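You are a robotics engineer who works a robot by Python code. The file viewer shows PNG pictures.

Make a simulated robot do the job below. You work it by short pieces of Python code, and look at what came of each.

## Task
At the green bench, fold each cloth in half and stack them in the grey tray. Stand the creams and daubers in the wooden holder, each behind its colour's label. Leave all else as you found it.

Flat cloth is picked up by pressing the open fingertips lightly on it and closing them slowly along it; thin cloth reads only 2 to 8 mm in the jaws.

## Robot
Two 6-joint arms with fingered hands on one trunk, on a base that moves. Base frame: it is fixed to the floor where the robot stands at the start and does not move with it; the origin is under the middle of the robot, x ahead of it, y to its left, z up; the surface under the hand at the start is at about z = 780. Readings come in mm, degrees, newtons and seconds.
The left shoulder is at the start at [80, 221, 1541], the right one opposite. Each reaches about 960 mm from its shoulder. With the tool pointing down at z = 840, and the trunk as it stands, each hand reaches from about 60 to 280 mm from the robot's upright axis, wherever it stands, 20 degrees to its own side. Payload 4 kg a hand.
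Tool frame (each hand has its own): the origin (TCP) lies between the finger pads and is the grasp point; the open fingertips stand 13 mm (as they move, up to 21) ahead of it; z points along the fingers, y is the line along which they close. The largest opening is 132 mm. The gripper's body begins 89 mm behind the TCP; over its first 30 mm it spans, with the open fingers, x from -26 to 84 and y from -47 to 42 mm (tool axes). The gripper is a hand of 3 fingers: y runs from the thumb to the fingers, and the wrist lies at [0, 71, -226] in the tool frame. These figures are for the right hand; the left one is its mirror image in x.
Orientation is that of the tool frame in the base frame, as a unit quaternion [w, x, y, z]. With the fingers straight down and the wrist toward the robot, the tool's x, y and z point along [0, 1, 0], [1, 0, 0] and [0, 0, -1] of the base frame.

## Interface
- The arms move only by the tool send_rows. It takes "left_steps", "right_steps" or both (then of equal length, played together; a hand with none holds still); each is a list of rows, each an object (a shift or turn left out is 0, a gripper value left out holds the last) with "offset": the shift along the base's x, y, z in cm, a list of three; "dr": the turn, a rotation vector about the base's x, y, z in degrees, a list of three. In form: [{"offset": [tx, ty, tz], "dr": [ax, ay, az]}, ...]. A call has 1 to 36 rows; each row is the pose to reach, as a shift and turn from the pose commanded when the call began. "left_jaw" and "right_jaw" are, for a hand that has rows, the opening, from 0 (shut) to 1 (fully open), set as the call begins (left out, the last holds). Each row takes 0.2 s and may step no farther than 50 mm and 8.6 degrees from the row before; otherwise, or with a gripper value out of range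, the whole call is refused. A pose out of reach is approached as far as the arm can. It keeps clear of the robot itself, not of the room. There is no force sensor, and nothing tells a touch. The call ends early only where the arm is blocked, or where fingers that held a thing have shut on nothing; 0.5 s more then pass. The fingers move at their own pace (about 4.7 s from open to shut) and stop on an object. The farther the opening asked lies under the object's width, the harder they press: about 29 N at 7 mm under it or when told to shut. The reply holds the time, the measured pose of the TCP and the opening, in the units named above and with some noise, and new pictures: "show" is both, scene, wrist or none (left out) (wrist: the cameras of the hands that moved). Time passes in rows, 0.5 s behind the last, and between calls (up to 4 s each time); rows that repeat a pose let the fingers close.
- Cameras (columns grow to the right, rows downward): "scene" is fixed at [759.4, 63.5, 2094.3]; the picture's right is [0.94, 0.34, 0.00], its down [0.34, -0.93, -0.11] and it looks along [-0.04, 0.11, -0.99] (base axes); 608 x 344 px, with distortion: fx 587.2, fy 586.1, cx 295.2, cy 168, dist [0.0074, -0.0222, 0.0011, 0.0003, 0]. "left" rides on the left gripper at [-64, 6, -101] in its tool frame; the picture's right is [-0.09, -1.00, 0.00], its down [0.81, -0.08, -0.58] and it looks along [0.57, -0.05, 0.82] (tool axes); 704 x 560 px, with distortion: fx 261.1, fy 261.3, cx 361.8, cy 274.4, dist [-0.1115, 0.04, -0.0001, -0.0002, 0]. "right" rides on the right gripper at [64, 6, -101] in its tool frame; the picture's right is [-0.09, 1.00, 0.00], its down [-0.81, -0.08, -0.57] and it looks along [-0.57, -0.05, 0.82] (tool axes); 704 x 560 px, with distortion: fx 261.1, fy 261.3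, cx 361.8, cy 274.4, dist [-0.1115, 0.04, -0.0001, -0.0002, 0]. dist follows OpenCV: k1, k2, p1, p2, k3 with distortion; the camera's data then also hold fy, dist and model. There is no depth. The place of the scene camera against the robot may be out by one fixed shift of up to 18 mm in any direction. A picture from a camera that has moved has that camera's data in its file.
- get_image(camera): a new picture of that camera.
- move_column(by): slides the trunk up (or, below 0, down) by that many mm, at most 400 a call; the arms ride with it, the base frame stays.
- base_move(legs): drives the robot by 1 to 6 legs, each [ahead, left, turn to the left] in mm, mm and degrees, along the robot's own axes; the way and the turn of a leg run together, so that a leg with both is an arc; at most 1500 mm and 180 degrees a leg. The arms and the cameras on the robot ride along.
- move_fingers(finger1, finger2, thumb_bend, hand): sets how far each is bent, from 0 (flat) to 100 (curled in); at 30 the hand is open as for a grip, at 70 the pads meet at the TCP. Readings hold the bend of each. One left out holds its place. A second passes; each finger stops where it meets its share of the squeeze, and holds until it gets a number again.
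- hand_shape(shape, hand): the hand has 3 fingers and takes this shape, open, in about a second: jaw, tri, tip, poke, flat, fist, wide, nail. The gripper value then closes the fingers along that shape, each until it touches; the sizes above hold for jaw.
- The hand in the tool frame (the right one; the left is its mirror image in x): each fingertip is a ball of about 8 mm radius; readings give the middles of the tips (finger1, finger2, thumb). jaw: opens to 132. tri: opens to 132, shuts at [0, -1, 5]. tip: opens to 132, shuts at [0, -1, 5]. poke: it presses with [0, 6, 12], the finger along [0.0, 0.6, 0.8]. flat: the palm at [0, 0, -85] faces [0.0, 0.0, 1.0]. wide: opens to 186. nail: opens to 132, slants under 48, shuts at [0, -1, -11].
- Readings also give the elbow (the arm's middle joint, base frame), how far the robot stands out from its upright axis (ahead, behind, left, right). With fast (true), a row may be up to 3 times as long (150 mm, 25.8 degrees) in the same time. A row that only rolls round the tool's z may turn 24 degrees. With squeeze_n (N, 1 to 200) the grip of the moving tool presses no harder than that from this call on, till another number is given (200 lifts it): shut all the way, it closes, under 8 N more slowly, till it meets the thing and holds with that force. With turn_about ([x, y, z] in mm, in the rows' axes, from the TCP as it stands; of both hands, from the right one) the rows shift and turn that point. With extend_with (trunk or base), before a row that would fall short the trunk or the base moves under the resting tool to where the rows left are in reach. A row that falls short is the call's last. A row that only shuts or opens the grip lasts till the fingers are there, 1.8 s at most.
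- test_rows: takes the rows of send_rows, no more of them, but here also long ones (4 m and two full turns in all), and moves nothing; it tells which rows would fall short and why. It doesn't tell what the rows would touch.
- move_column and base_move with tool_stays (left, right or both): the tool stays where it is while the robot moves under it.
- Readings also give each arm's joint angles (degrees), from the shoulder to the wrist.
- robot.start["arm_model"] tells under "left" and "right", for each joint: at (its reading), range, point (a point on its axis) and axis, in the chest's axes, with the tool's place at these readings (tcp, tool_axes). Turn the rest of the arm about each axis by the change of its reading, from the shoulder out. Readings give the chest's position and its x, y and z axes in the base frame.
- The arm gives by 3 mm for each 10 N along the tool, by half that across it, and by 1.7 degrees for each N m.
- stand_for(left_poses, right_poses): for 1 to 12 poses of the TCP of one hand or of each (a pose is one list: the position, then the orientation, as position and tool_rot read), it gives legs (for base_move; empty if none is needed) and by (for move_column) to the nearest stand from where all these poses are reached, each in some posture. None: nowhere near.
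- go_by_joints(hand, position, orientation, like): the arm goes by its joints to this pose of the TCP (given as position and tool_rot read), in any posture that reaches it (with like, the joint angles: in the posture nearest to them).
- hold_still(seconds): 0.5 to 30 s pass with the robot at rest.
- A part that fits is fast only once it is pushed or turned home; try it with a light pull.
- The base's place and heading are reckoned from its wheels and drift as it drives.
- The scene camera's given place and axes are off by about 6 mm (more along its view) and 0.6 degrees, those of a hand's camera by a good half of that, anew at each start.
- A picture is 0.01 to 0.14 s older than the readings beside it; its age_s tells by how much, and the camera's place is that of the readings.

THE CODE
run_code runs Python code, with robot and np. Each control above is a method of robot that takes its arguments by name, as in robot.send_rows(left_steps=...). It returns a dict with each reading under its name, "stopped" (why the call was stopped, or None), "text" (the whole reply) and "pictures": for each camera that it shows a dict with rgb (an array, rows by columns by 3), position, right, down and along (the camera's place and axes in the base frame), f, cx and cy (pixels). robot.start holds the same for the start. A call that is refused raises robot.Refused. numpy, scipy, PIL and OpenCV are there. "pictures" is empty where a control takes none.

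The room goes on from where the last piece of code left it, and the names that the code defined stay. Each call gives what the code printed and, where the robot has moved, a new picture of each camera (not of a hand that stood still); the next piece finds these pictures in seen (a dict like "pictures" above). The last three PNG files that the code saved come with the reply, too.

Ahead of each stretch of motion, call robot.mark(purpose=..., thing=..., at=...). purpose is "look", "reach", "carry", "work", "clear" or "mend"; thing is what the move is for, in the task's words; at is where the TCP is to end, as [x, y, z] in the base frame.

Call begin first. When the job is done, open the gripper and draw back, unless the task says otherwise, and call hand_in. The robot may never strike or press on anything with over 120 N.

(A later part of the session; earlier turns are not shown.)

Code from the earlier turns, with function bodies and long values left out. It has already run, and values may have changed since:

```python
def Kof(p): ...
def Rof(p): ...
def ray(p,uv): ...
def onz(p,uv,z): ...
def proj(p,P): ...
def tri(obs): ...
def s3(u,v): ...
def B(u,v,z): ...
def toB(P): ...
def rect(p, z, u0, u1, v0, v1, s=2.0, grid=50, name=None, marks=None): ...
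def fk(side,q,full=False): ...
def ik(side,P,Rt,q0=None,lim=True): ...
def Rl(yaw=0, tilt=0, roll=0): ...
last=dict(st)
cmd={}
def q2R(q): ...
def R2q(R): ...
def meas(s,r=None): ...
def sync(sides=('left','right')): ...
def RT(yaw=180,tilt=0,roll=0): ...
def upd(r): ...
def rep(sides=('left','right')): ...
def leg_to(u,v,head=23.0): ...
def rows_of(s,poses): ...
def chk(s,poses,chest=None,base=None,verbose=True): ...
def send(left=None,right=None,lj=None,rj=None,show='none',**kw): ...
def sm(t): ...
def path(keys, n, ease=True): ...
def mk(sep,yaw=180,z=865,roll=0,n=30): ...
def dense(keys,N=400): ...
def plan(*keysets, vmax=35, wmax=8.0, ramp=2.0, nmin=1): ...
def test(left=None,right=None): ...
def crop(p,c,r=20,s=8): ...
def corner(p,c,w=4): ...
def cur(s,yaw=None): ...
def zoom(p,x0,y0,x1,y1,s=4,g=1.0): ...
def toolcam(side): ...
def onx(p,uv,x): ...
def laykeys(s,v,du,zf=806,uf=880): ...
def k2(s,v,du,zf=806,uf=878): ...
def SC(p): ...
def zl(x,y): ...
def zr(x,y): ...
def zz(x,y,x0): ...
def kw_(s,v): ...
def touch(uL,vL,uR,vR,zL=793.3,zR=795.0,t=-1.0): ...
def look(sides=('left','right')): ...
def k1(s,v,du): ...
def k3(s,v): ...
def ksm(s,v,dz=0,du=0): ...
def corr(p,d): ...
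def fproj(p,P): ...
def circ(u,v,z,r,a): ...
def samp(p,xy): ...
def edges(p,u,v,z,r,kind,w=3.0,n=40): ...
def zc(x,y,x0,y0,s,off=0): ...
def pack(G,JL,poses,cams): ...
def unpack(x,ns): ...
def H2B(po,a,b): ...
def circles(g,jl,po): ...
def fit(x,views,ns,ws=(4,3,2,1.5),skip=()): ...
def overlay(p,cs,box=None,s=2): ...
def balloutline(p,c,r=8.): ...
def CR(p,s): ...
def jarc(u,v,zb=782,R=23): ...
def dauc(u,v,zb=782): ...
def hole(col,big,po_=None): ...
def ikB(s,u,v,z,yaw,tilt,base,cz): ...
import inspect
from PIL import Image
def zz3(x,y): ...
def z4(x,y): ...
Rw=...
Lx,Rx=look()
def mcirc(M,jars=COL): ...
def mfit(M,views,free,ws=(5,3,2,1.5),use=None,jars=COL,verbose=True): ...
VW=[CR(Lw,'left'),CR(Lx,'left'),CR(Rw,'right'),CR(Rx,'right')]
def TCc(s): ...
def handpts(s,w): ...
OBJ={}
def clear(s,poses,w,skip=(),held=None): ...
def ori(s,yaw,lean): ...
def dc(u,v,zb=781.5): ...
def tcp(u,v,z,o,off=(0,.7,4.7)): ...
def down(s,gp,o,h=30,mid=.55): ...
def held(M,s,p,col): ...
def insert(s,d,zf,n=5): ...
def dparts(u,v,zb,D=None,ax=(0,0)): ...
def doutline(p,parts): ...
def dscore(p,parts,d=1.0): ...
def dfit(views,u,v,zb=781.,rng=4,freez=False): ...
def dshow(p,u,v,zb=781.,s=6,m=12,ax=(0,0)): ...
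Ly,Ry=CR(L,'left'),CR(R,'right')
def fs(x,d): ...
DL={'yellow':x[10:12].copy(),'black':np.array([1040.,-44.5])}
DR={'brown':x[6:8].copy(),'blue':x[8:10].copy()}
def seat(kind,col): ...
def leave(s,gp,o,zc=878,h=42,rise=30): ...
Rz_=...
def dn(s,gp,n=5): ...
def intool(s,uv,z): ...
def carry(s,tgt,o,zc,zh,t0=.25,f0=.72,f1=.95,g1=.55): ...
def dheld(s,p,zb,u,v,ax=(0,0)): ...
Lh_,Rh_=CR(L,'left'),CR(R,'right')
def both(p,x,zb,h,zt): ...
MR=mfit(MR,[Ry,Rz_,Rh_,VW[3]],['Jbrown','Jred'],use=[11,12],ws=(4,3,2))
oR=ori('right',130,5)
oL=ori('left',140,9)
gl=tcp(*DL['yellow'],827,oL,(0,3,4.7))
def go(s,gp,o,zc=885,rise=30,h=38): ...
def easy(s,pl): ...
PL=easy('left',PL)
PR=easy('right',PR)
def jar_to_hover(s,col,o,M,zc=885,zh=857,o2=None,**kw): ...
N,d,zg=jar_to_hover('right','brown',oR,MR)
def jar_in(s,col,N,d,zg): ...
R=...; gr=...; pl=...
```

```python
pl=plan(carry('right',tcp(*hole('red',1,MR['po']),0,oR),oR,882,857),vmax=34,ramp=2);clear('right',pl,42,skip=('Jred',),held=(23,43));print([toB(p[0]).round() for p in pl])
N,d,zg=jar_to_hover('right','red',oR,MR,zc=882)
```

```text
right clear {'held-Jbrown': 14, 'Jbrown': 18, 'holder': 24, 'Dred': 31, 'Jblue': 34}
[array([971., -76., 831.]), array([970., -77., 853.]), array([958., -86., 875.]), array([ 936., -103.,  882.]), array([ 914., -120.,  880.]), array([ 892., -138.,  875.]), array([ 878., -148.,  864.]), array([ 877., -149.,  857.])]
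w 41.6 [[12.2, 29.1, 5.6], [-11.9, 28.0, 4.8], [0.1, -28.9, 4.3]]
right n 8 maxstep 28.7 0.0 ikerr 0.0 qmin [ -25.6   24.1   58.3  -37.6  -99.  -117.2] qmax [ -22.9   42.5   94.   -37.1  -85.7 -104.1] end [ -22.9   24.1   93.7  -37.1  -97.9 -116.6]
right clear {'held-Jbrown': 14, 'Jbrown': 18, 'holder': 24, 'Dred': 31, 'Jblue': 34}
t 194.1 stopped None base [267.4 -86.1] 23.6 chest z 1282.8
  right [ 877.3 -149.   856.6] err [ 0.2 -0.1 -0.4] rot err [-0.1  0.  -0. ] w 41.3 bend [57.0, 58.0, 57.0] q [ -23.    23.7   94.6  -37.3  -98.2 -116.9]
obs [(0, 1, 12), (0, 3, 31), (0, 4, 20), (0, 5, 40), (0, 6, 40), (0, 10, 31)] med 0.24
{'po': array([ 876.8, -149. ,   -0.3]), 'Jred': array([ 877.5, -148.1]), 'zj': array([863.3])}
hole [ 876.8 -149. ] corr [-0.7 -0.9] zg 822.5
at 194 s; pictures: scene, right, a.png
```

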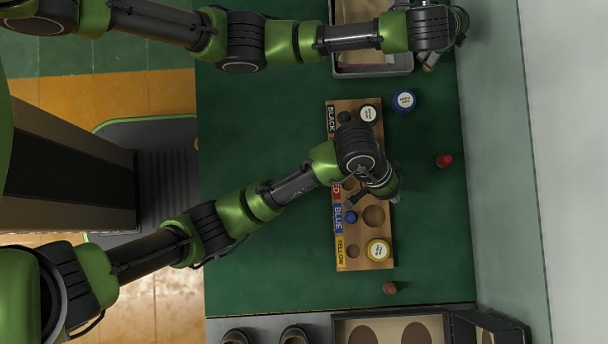

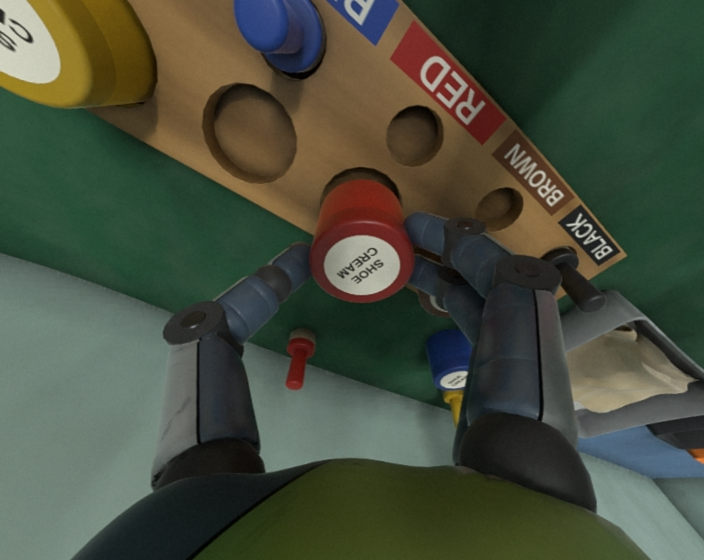

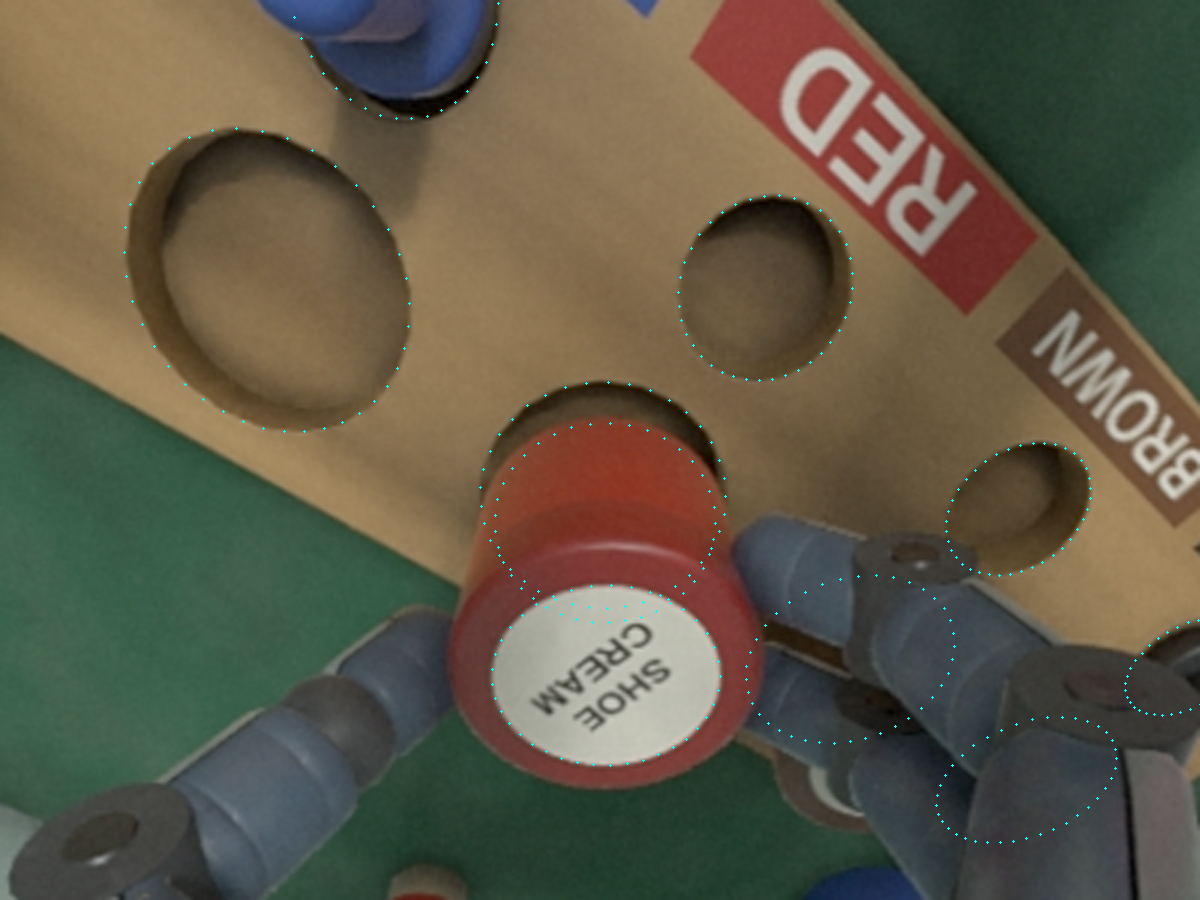

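```python
MR['po']=N['po']
DR['red']=dfit([CR(R,'right'),CR(seen['right'],'right')],1044,-108.5,zb=781.5,rng=2)
oR=ori('right',128,9);OFFD=(0,3.2,4.7)
gr=tcp(*DR['red'],828,oR,OFFD);clear('right',[(B(*gr),RT(*oR))],24);clear('right',[(B(*(gr+[0,0,42])),RT(*oR))],54)
if jar_in('right','red',N,d*.5,zg):
    pl=[cmd['right']]+plan(leave('right',gr,oR,zc=880),vmax=36,ramp=2)
    chk('right',pl);clear('right',pl,54);print([toB(p[0]).round() for p in pl])
    if test(right=pl+[(B(*gr),RT(*oR))]):
        robot.mark(purpose='reach',thing='red dauber',at=[float(x) for x in B(*gr)])
        r=send(right=pl,rj=54/132,show='wrist');rep(('right',))
        p=CR(r['pictures']['right'],'right');DR['red']=dfit([p],*DR['red'],zb=781.5,rng=2)
        Image.fromarray(dshow(p,*DR['red'],781.5)).save('a.png')
```

```text
dauber [1044.  -110.2] score 2.05
right clear {'Dred': 3, 'wall': 10, 'Jred': 18, 'Jblue': 92, 'holder': 93}
right clear {'wall': 8, 'Dred': 28, 'Jred': 37, 'Jblue': 100, 'Jbrown': 107}
t 195.6 stopped None base [267.3 -86.1] 23.6 chest z 1282.8
  right [ 876.9 -149.4  831.6] err [ 0.2 -0.  -0.7] rot err [-0.2  0.1 -0. ] w 41.3 bend [57.0, 58.0, 57.0] q [ -23.    22.4   92.2  -37.1  -95.3 -114.7]
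{'Jred': array([ 877.2, -148.6]), 'zj': array([838.3])}
hole [ 876.8 -149. ]
right n 9 maxstep 34.2 1.0 ikerr 0.0 qmin [ -22.9   22.8   45.3  -37.1  -98.5 -117.2] qmax [ -19.8   52.9   93.5  -35.7  -78.7 -103.1] end [ -19.8   52.9   45.3  -36.1  -78.7 -103.1]
right clear {'Jred': 4, 'Jbrown': 8, 'wall': 8, 'holder': 13, 'Dred': 28}
[array([ 877., -149.,  832.]), array([ 877., -149.,  841.]), array([ 881., -149.,  866.]), array([ 912., -142.,  876.]), array([ 945., -135.,  880.]), array([ 979., -127.,  880.]), array([1012., -120.,  878.]), array([1037., -115.,  876.]), array([1045., -113.,  875.])]
t 198.8 stopped None base [267.3 -86.1] 23.6 chest z 1282.8
  right [1045.6 -113.1  873.8] err [ 0.2  0.  -0.8] rot err [-0.3  0.3  0.2] w 53.5 bend [54.0, 54.0, 53.0] q [ -19.8   51.9   47.5  -36.   -79.7 -104.1]
dauber [1043.6 -109.9] score 3.35
at 199 s; pictures: scene, right, a.png
```

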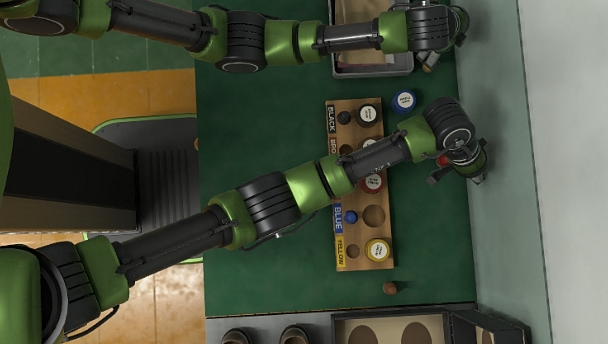

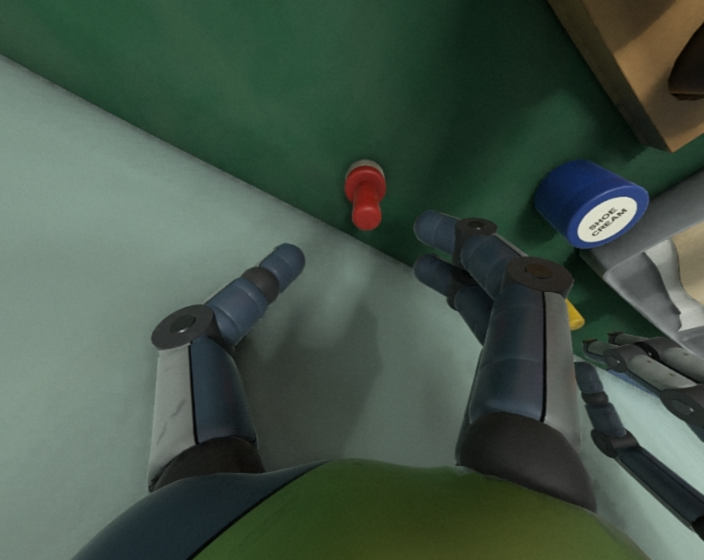

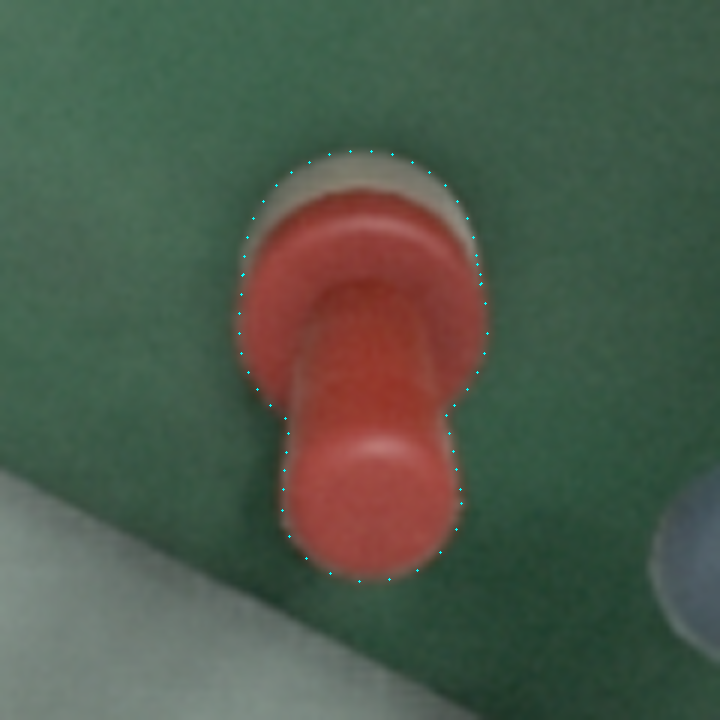

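```python
OFFD=(0,3.8,4.7);ZB={'left':780.6,'right':781.5}
def dau_grip(s,uv,o):
    gp=tcp(*uv,ZB[s]+46.5,o,OFFD)
    r=send(**{s:dn(s,gp),s[0]+'j':24/132},show='wrist');rep((s,))
    a=dfit([CR(r['pictures'][s],s)],*uv,zb=ZB[s],rng=2);ia=intool(s,a,ZB[s]+46.5);print(ia)
    assert np.abs(ia[:2]-OFFD[:2]).max()<2.2
    r=send(**{s:[cmd[s]],s[0]+'j':0},squeeze_n=9);print('w',last[s+'_width'],last[s+'_fingertips'])
    assert 3.5<last[s+'_width']<14
    return meas(s)[0][2]
def dau_measure(s,col,p,M,zg):
    N=mfit(M,[p],['po'],jars=[]);h=hole(col,0,N['po']);zb=ZB[s]+meas(s)[0][2]-zg
    x=dheld(s,p,zb,*h);d=h-(x[:2]+x[2:]*.1);print('hole',h,'corr',d)
    Image.fromarray(both(p,x,zb,h,N['zt'][0])).save('a.png');return N,d
hr=tcp(*hole('red',0,MR['po']),837,oR,(0,2.8,4.7))
zg=dau_grip('right',DR['red'],oR)
pl=plan(carry('right',hr,oR,907,867,f0=.65,f1=.97,g1=.85),vmax=34,ramp=2)
chk('right',pl);clear('right',pl,8,skip=('Dred',),held=(14,51))
if test(right=pl):
    robot.mark(purpose='carry',thing='red dauber',at=[float(x) for x in B(hr[0],hr[1],841)])
    r=send(right=pl,show='wrist');rep(('right',))
    N,d=dau_measure('right','red',CR(r['pictures']['right'],'right'),MR,zg)
```

```text
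t 200.5 stopped None base [267.3 -86.1] 23.6 chest z 1282.8
  right [1046.3 -113.5  831.5] err [ 1.  -0.1 -1.1] rot err [-0.3  0.3  0.2] w 25.2 bend [63.0, 64.0, 62.0] q [-19.8  52.2  39.9 -37.  -73.7 -99.7]
dauber [1043.6 -109.9] score 2.75
[0.5 4.5 3.5]
w 8.8 [[11.9, 10.1, 4.8], [-12.2, 11.3, 5.1], [0.1, -12.1, 4.0]]
right n 11 maxstep 33.2 0.0 ikerr 0.0 qmin [ -24.8   16.4   40.   -38.6 -105.3 -117.5] qmax [-19.8  52.7 108.5 -35.6 -74.3 -99.8] end [ -24.8   16.4  107.   -38.  -101.7 -114.4]
right clear {'wall': 10, 'held-Jred': 11, 'Jred': 22, 'held-Jbrown': 35, 'held-Dblue': 43}
t 205.0 stopped None base [267.4 -86.1] 23.6 chest z 1282.9
  right [ 826.9 -151.3  866.6] err [-0.2 -0.  -0.4] rot err [-0.1  0.   0.2] w 8.8 bend [69.0, 69.0, 67.0] q [ -25.    15.9  107.8  -38.1 -101.8 -114.6]
obs [(0, 3, 13), (0, 4, 14), (0, 5, 23), (0, 6, 32), (0, 8, 21), (0, 9, 26)] med 0.36
{'po': array([ 876.3, -148.8,   -0.4])}
right foot [ 829.9 -149. ] top-foot [-0.8  1. ] score 2.4
hole [ 825.5 -148.5] corr [-4.4  0.5]
at 205 s; pictures: scene, right, a.png
```

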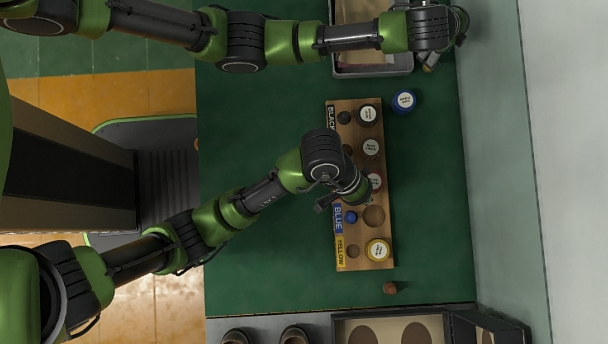

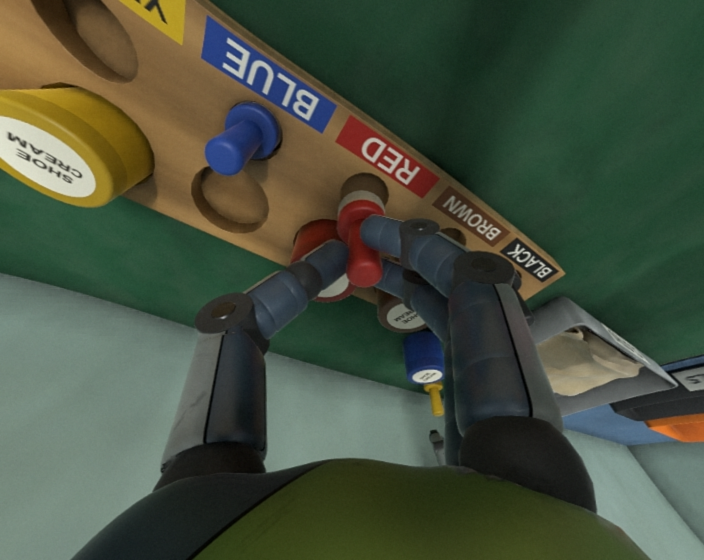

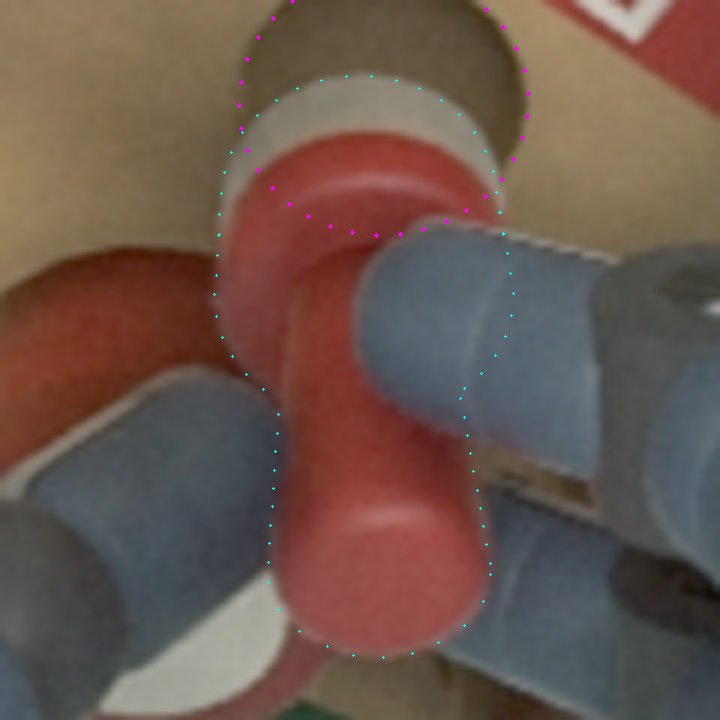

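```python
def insert2(s,d,zf):
    P,R_=cmd[s];p=toB(P)
    return [(B(p[0]+d[0]*a,p[1]+d[1]*a,p[2]+(zf-p[2])*f),R_) for a,f in ((.7,.08),(1,.25),(1,.5),(1,.77),(1,.95),(1,1))]
pl=insert2('right',d+[.35,.25],zg+9.9)
r=send(right=pl,show='wrist');rep(('right',));print(last['right_fingertips'])
R=r['pictures']['right'];Image.fromarray(zoom(R,300,130,420,290,6,.65)).save('a.png')
```

```text
t 206.5 stopped None base [267.3 -86.1] 23.6 chest z 1282.8
  right [ 822.9 -150.5  841.7] err [-0.2  0.1  0.2] rot err [-0.1  0.   0.2] w 8.8 bend [69.0, 69.0, 67.0] q [ -25.3   13.9  106.1  -37.8  -99.1 -112.1]
[[12.3, 8.9, 5.4], [-12.2, 11.3, 5.1], [0.1, -12.1, 4.0]]
at 207 s; pictures: scene, right, a.png
```

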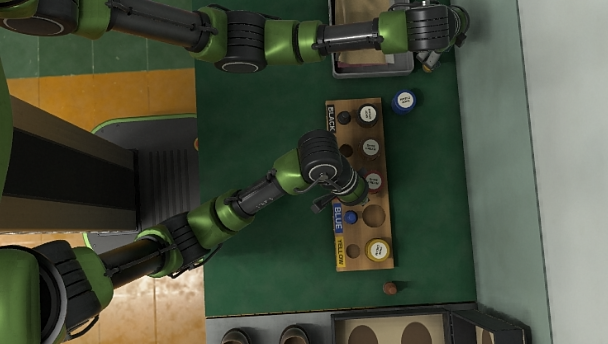

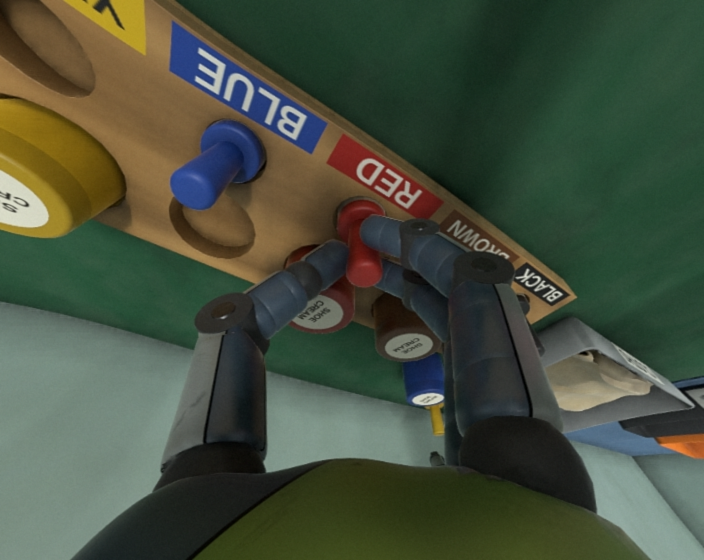

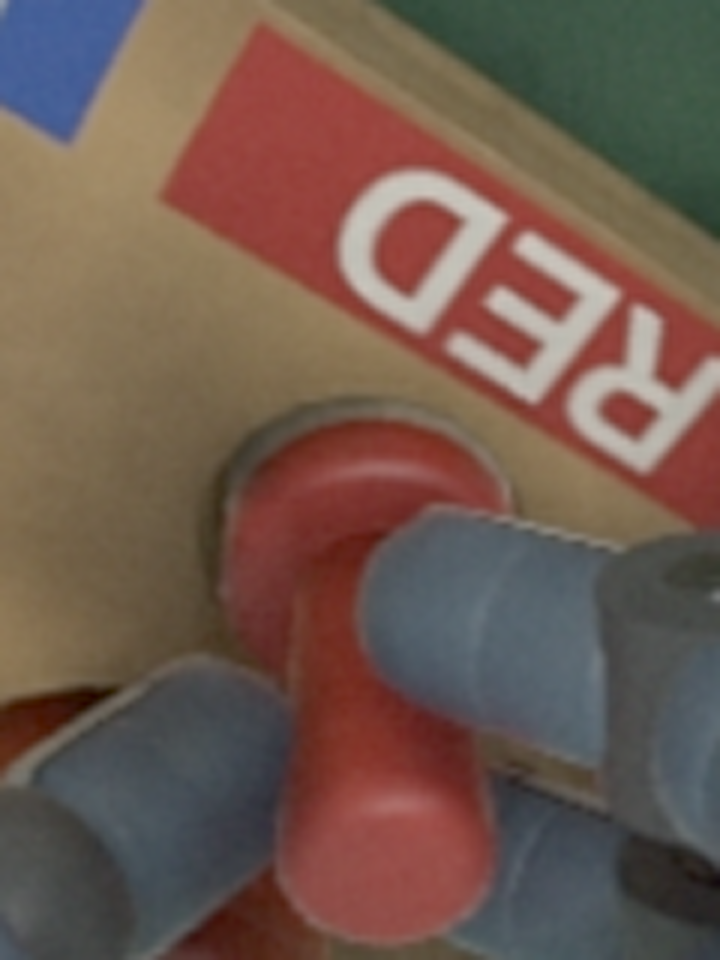

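```python
Image.fromarray(np.hstack([zoom(Rw,150,0,400,260,3,.55),zoom(Rx,120,0,370,260,3,.55)])).save('a.png')
Image.fromarray(np.hstack([zoom(Rz_,0,0,250,260,3,.55),zoom(Ry,0,100,250,360,3,.55)])).save('b.png')
```

```text
at 207 s; pictures: a.png, b.png
```

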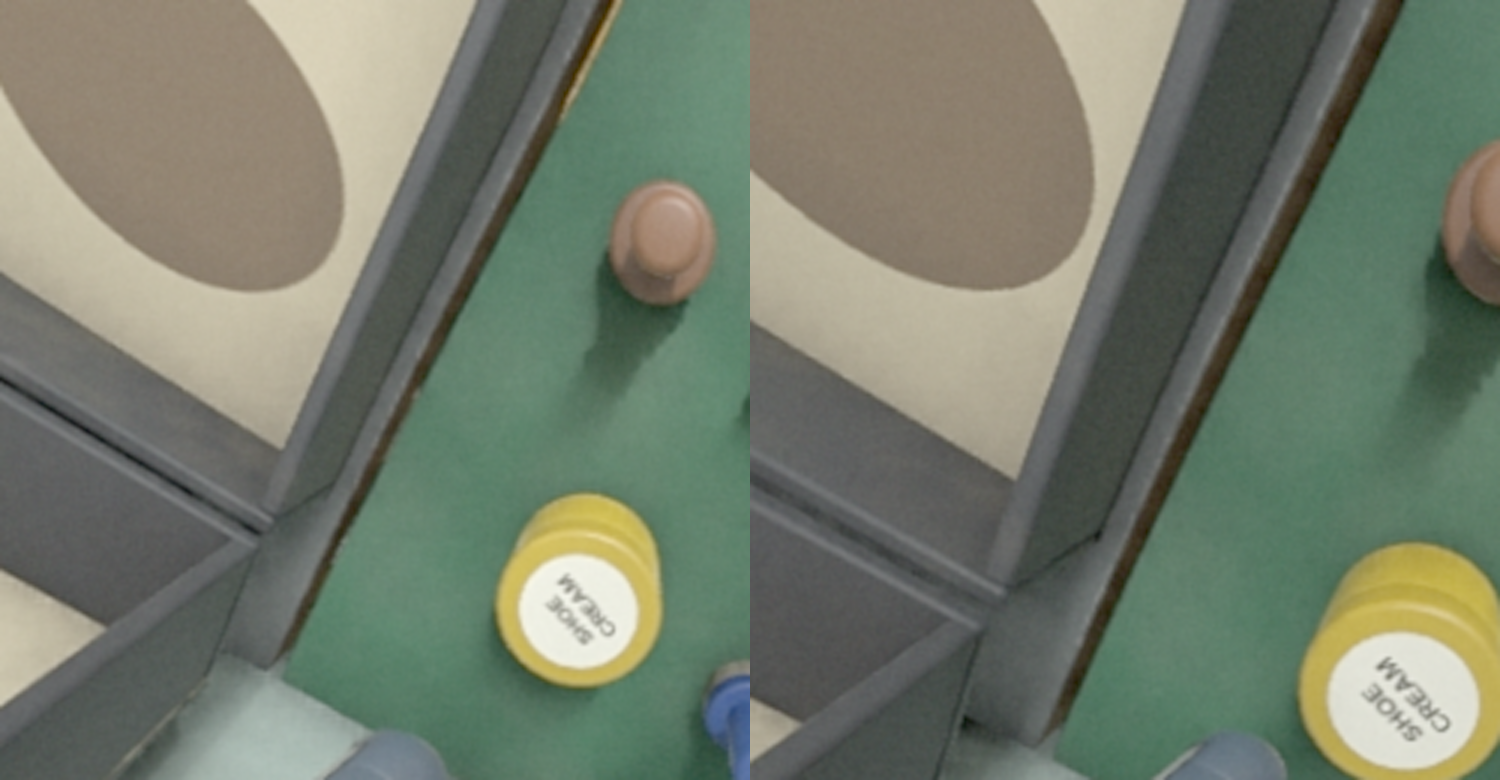

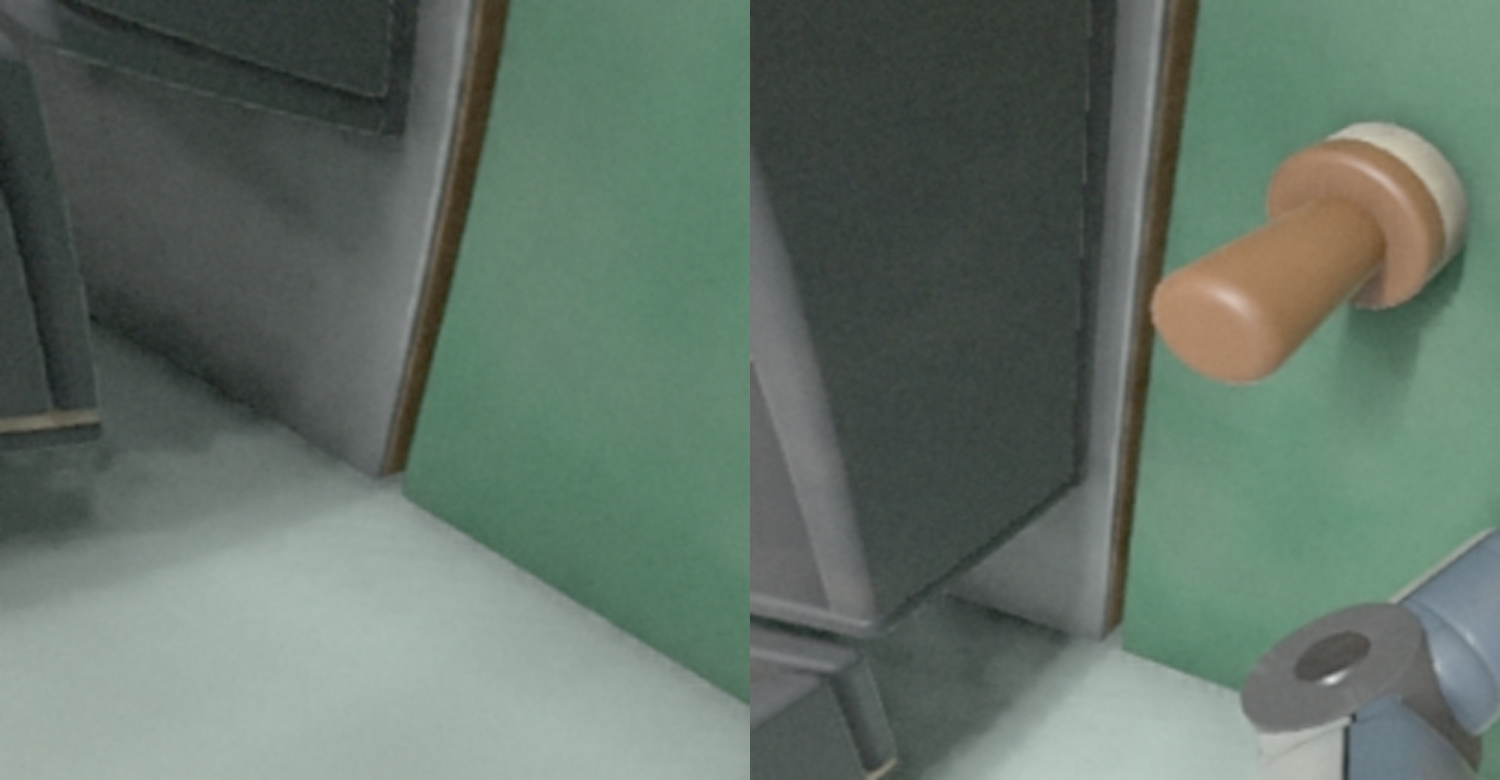

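```python
def zq(x,y,x0,y0,s=3): return (x0+(x+.5)/s-.5,y0+(y+.5)/s-.5)
X,e=tri([(VW[2],zq(274,519,150,0)),(VW[3],zq(1006-750,590,120,0)),(Ry,zq(880-750,628,0,100))]);print(toB(X),e)
X2,e=tri([(VW[2],zq(331,486,150,0)),(VW[3],zq(1101-750,535,120,0)),(Ry,zq(1078-750,482,0,100))]);print(toB(X2),e)
zt_=toB(X)[2];print(toB(onz(VW[3],zq(1228-750,0,120,0),zt_)),toB(onz(VW[2],zq(505,0,150,0),zt_)),toB(onz(Ry,zq(0,145,0,100),zt_)))
for yaw,lean in ((130,3),(140,3),(150,3)):
    o=ori('right',yaw,lean);gp=tcp(*DR['brown'],828,o,OFFD);clear('right',[(B(*gp),RT(*o))],24)
    H=handpts('right',24);Xh=np.array([toB(B(*gp)+RT(*o)@h[:3]) for h in H]);print(Xh[54:].min(0),(Xh[:54,1]-H[:54,3]).min())
```

```text
[1010.7 -431.9  836.2] [0.37867188985823474, 0.5030538125657997, 0.7195619739920749]
[1012.5 -431.8  787.1] [0.5264382297377656, 0.5090573812007031, 0.1650203536150852]
[ 904.3 -431.4  836.2] [ 887.  -431.5  836.2] [ 907.4 -430.4  836.2]
right clear {'box': -1, 'Dbrown': 3, 'Jyellow': 25, 'holder': 26, 'lid': 82}
[ 806.4 -479.4  917.2] -437.4321528217262
right clear {'Dbrown': 4, 'box': 5, 'Jyellow': 27, 'holder': 27, 'lid': 76}
[ 812.8 -484.3  917.2] -431.1796586808471
right clear {'Dbrown': 5, 'box': 12, 'holder': 28, 'Jyellow': 30, 'lid': 73}
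[ 821.9 -486.1  917.2] -423.806381041768
at 207 s; pictures: none, as the robot has not moved
```

```python
src=inspect.getsource(clear).replace("(770,1040,-800,-436,890)","(760,1020,-800,-429,839)").replace("(1025,1100,-800,-440,1100)","(1008,1100,-800,-429,1100)");exec(src)
seat('D','red');MR['po']=N['po'];OBJ['Dbrown'][:2]=DR['brown'];OBJ['Dyellow'][:2]=DL['yellow']
oR=ori('right',135,4);gr=tcp(*DR['brown'],828,oR,OFFD)
pl=easy('right',plan(leave('right',gr,oR,zc=890,rise=32),vmax=38,ramp=2))
chk('right',pl);clear('right',pl[2:],24);clear('right',[(B(*gr),RT(*oR))],24);print([toB(p[0]).round() for p in pl])
if test(right=pl):
    robot.mark(purpose='reach',thing='brown dauber (right hand) and yellow dauber (left hand)',at=[float(x) for x in B(*gr)])
    r=send(right=pl,rj=24/132,show='wrist');rep()
    p=CR(r['pictures']['right'],'right');DR['brown']=dfit([p],*DR['brown'],zb=781.5,rng=2)
    pL=CR(look(('left',))[0],'left');DL['yellow']=dfit([pL],*DL['yellow'],zb=780.6,rng=2)
    Image.fromarray(np.hstack([dshow(pL,*DL['yellow'],780.6),dshow(p,*DR['brown'],781.5)])).save('a.png')
```

```text
right n 12 maxstep 35.2 1.5 ikerr 0.0 qmin [ -25.1   14.4   98.4  -38.  -102.8 -143.8] qmax [   4.8   23.2  109.1  -22.3  -87.4 -111.8] end [   4.8   23.2   98.4  -22.3  -87.4 -143.8]
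right clear {'Dred': 4, 'Jred': 14, 'Dbrown': 22, 'Dblue': 24, 'holder': 30}
right clear {'Dbrown': 4, 'box': 12, 'Jyellow': 26, 'holder': 27, 'lid': 61}
[array([ 823., -151.,  842.]), array([ 823., -151.,  843.]), array([ 823., -151.,  850.]), array([ 825., -155.,  876.]), array([ 835., -187.,  885.]), array([ 847., -220.,  889.]), array([ 858., -253.,  890.]), array([ 869., -287.,  889.]), array([ 880., -320.,  887.]), array([ 892., -353.,  883.]), array([ 900., -377.,  877.]), array([ 903., -385.,  875.])]
t 210.3 stopped None base [267.3 -86.1] 23.6 chest z 1282.8
  left [1031.6  113.4  876. ] err [ 0.3 -0.9 -0.6] rot err [-0.2  0.  -0. ] w 23.4 bend [62.0, 63.0, 63.0] q [  -4.    40.2   69.7  -21.7  -75.  -133.7]
  right [ 903.  -386.1  874.3] err [ 0.4 -0.8 -0.4] rot err [ 0.2  0.  -0. ] w 23.1 bend [63.0, 63.0, 63.0] q [   5.1   22.7   99.5  -22.   -87.7 -144. ]
dauber [ 899.7 -382. ] score 2.52
dauber [1028.8  110.2] score 3.46
at 210 s; pictures: scene, right, a.png
```

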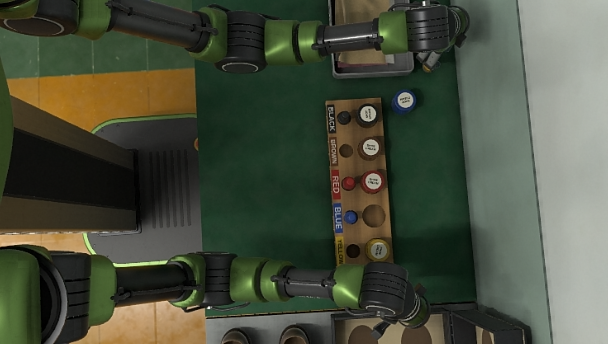

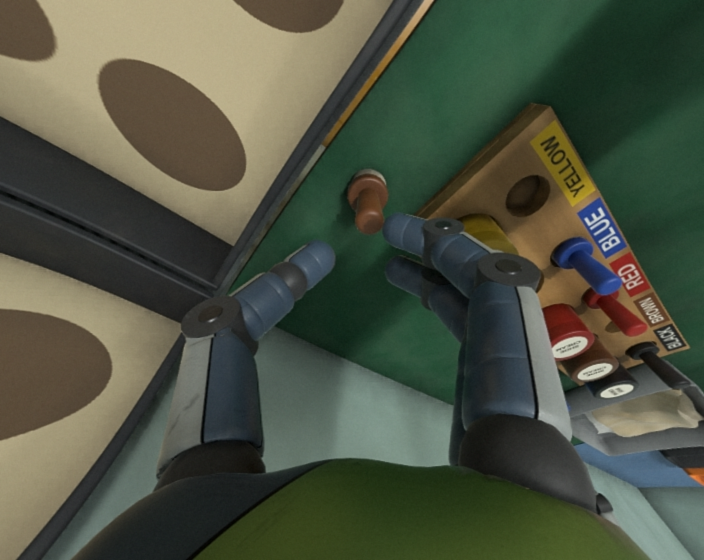

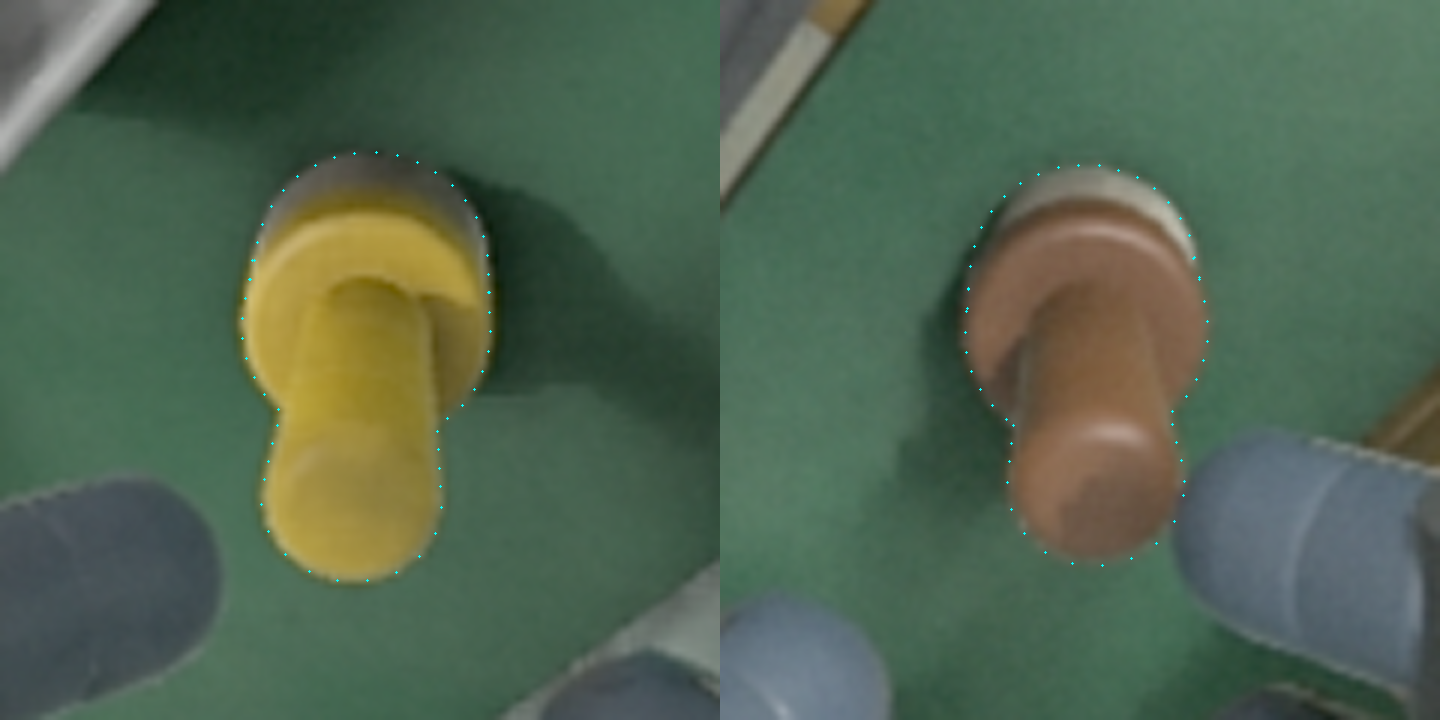

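```python
OFFD=(0,2.8,4.7)
gl=tcp(*DL['yellow'],827,oL,OFFD);gr=tcp(*DR['brown'],828,oR,OFFD)+[-.3,.5,0]
PL,PR=dn('left',gl),dn('right',gr)
clear('left',PL,23);clear('right',PR,23)
r=send(PL,PR,show='wrist');rep()
L,R=r['pictures']['left'],r['pictures']['right']
a=dfit([CR(L,'left')],*DL['yellow'],zb=780.6,rng=2);b=dfit([CR(R,'right')],*DR['brown'],zb=781.5,rng=2)
ia,ib=intool('left',a,827),intool('right',b,828);print(ia,ib)
assert np.abs(ia[:2]-OFFD[:2]).max()<2.2 and np.abs(ib[:2]-OFFD[:2]).max()<2.2
r=send([cmd['left']],[cmd['right']],lj=0,rj=0,squeeze_n=9);print(last['left_width'],last['right_width'],last['left_fingertips'],last['right_fingertips'])
assert 3.5<last['right_width']<14
zgl=meas('left')[0][2];zg=meas('right')[0][2]
hr=tcp(*hole('brown',0,MR['po']),837,oR,(-1.2,1.2,4.7))+[0,.7,0]
c=np.array(cur('right',135))
ks=[(0,*c),(.2,c[0]-2,c[1]+6,893,*oR),(.36,c[0]-26,c[1]+75,915,*oR),(.66,hr[0]+8,hr[1]-72,917,*oR),(.84,hr[0],hr[1]-6,899,*oR),(1,hr[0],hr[1],867,*oR)]
pl=plan(ks,vmax=38,ramp=2)
chk('right',pl);clear('right',pl,8,skip=('Dbrown',),held=(14,51));print([toB(p[0]).round() for p in pl]);print(test(right=pl))
```

```text
left clear {'Dyellow': 4, 'tray': 6, 'wall': 18, 'Jblue': 44, 'holder': 96}
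right clear {'Dbrown': 5, 'box': 14, 'Jyellow': 24, 'holder': 26, 'lid': 62}
t 211.8 stopped None base [267.4 -86.1] 23.6 chest z 1282.8
  left [1030.8  111.6  831. ] err [ 0.3 -0.9 -0.6] rot err [-0.2  0.  -0. ] w 23.4 bend [62.0, 63.0, 63.0] q [  -4.2   38.6   64.9  -22.6  -69.2 -131. ]
  right [ 901.2 -384.4  832.3] err [ 0.1 -0.7 -0.4] rot err [ 0.1 -0.1 -0. ] w 23.1 bend [63.0, 63.0, 63.0] q [   4.8   19.9   96.1  -22.4  -82.1 -141.5]
dauber [1029.  110.] score 3.14
dauber [ 899.8 -381.8] score 2.69
[-0.6  2.4  4. ] [-0.5  2.9  4.3]
5.2 6.6 [[-12.2, 12.1, 6.4], [11.6, 9.2, 5.1], [-0.3, -11.7, 3.7]] [[11.8, 12.2, 4.7], [-12.2, 12.4, 5.4], [-0.5, -11.3, 4.0]]
right n 13 maxstep 37.1 0.0 ikerr 0.0 qmin [ -32.8   21.    95.9  -40.1 -107.2 -144. ] qmax [   4.5   24.8  109.1  -22.6  -83.2 -115.5] end [ -32.8   23.1   97.1  -39.5 -103.1 -115.5]
right clear {'held-Jbrown': 13, 'held-Dred': 14, 'held-Dblue': 17, 'held-Jyellow': 21, 'box': 22}
[array([ 901., -384.,  842.]), array([ 901., -382.,  870.]), array([ 896., -368.,  901.]), array([ 884., -335.,  912.]), array([ 872., -300.,  915.]), array([ 862., -264.,  916.]), array([ 852., -228.,  917.]), array([ 843., -192.,  917.]), array([ 835., -156.,  917.]), array([ 830., -120.,  914.]), array([826., -85., 902.]), array([826., -77., 876.]), array([826., -76., 867.])]
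True
at 213 s; pictures: scene, right, left
```

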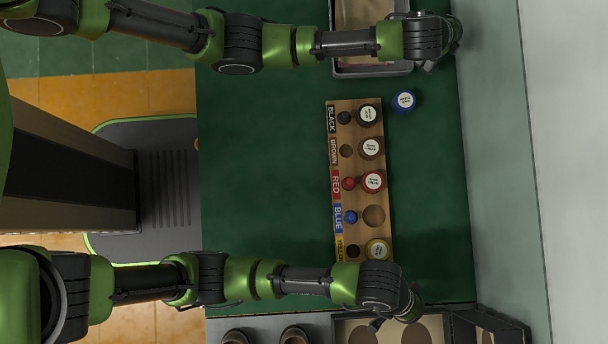

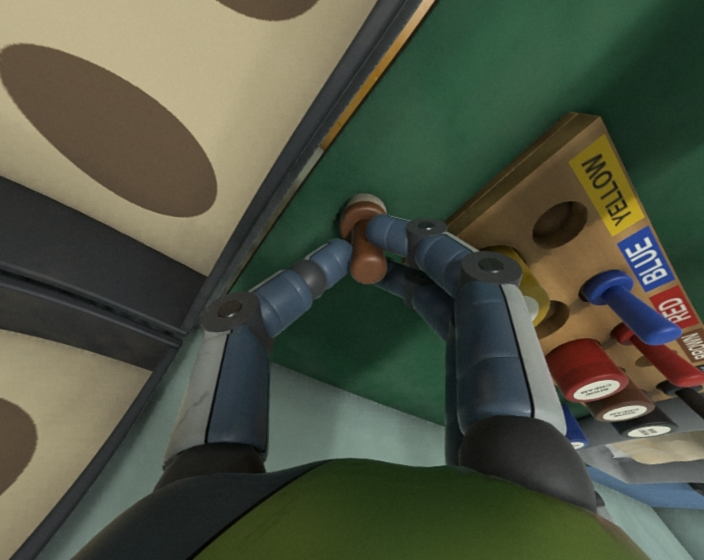

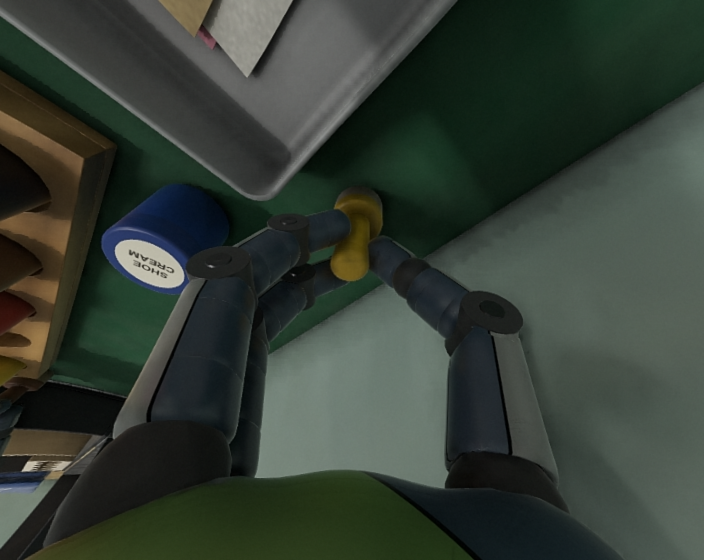

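```python
robot.mark(purpose='carry',thing='brown dauber',at=[float(x) for x in B(hr[0],hr[1],842)])
r=send(right=pl,show='wrist');rep()
N,d=dau_measure('right','brown',CR(r['pictures']['right'],'right'),MR,zg)
Image.fromarray(zoom(look(('left',))[0],150,0,350,100,7,.65)).save('b.png')
```

```text
t 216.6 stopped None base [267.3 -86.1] 23.6 chest z 1282.9
  left [1030.6  112.2  831. ] err [ 0.1 -0.3 -0.6] rot err [-0.2  0.  -0. ] w 4.5 bend [68.0, 70.0, 68.0] q [  -4.2   38.6   64.8  -22.5  -69.2 -131. ]
  right [825.3 -75.8 866.2] err [-0.5  0.3 -0.8] rot err [-0.  -0.1 -0. ] w 6.6 bend [67.0, 68.0, 69.0] q [ -33.    22.4   98.4  -39.7 -103.4 -115.5]
obs [(0, 2, 13), (0, 3, 24), (0, 4, 14), (0, 5, 29), (0, 6, 33)] med 0.41
{'po': array([ 876.4, -148.1,   -0.4])}
right foot [826.4 -73.4] top-foot [-1.6  2.5] score 1.85
hole [826.1 -74.2] corr [-0.1 -1.1]
at 217 s; pictures: scene, right, a.png, b.png
```

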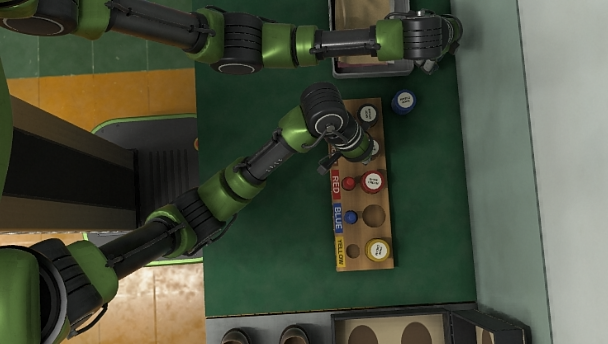

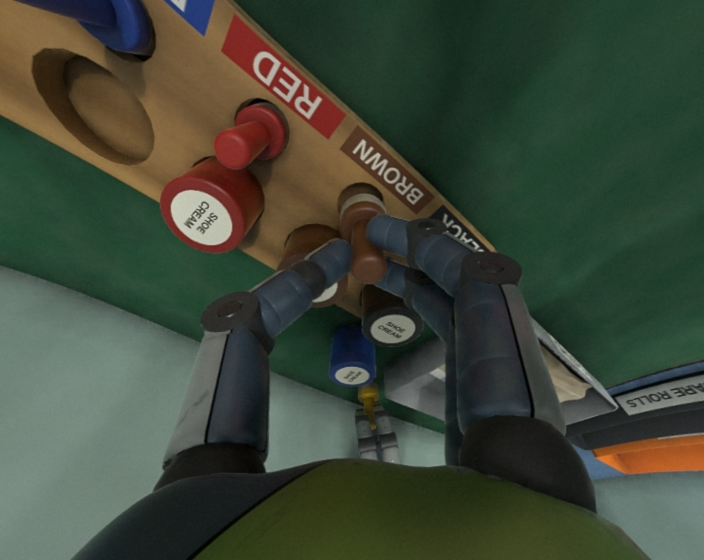

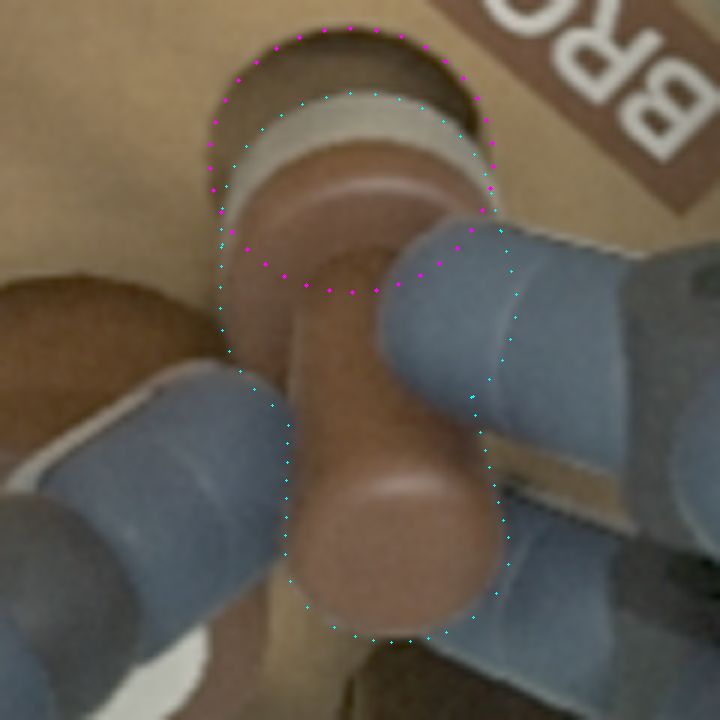

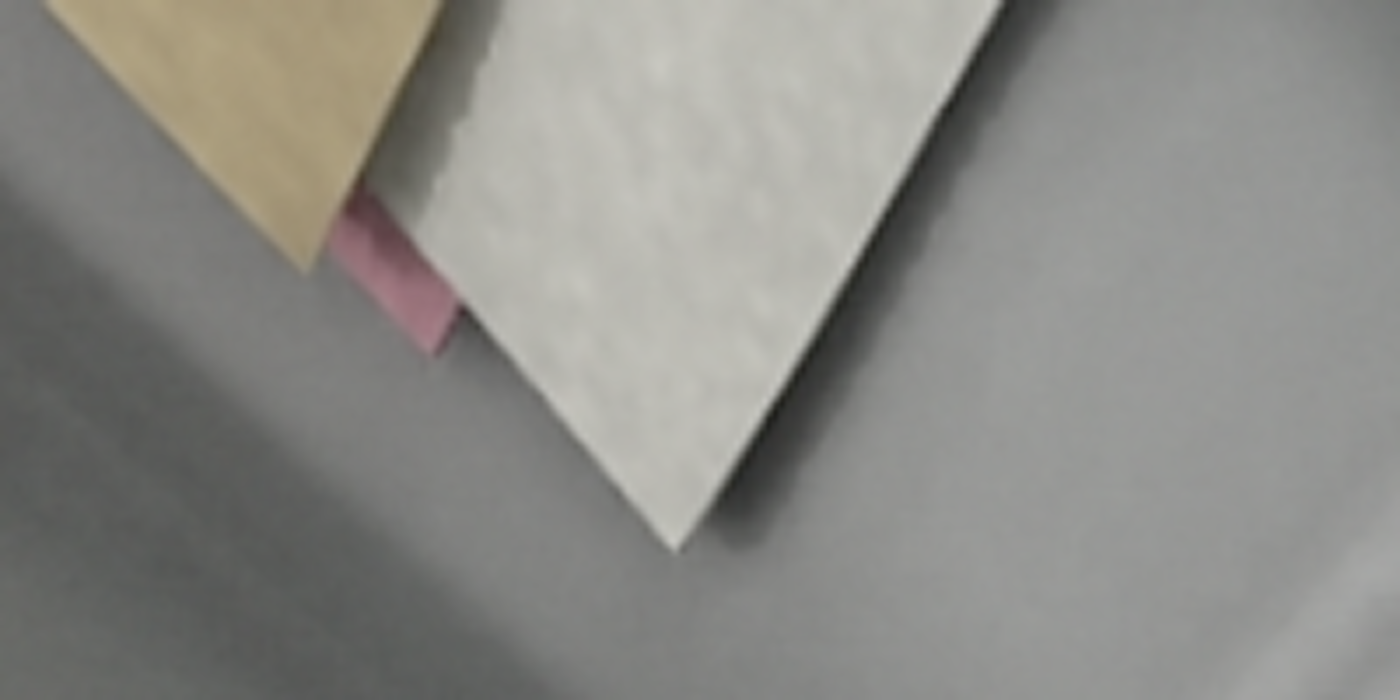

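```python
r=send(right=insert('right',d,zg+9.9),show='wrist');rep(('right',));print(last['right_fingertips'])
R=r['pictures']['right'];Image.fromarray(zoom(R,300,130,420,290,6,.65)).save('a.png')
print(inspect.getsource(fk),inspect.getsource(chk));print(last['right_elbow'],toB(np.array(last['right_elbow'])),toB(np.array(last['left_elbow'])))
```

```text
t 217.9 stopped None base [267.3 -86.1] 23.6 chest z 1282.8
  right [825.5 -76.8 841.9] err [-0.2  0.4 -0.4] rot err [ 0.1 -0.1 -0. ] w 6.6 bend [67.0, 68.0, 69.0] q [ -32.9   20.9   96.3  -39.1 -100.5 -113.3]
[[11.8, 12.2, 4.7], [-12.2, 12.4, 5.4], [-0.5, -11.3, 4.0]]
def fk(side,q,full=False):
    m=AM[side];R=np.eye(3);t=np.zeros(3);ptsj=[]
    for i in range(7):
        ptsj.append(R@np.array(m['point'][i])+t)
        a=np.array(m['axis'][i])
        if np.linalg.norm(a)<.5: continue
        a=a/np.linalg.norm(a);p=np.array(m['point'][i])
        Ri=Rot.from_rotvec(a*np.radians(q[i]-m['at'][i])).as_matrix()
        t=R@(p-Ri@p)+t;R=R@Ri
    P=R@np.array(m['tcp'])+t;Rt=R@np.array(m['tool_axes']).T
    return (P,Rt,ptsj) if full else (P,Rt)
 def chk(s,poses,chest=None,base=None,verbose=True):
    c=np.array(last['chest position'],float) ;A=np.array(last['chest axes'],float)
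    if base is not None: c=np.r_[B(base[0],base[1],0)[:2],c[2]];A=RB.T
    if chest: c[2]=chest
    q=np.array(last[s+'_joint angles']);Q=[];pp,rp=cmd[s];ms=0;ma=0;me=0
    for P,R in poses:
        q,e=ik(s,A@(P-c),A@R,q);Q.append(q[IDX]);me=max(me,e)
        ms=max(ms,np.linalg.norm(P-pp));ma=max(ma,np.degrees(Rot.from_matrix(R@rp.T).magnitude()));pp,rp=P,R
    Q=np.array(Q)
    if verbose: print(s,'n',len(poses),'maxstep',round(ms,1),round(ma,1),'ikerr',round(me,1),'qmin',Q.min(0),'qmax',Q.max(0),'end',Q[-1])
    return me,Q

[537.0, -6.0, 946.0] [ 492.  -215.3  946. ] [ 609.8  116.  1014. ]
at 218 s; pictures: scene, right, a.png
```

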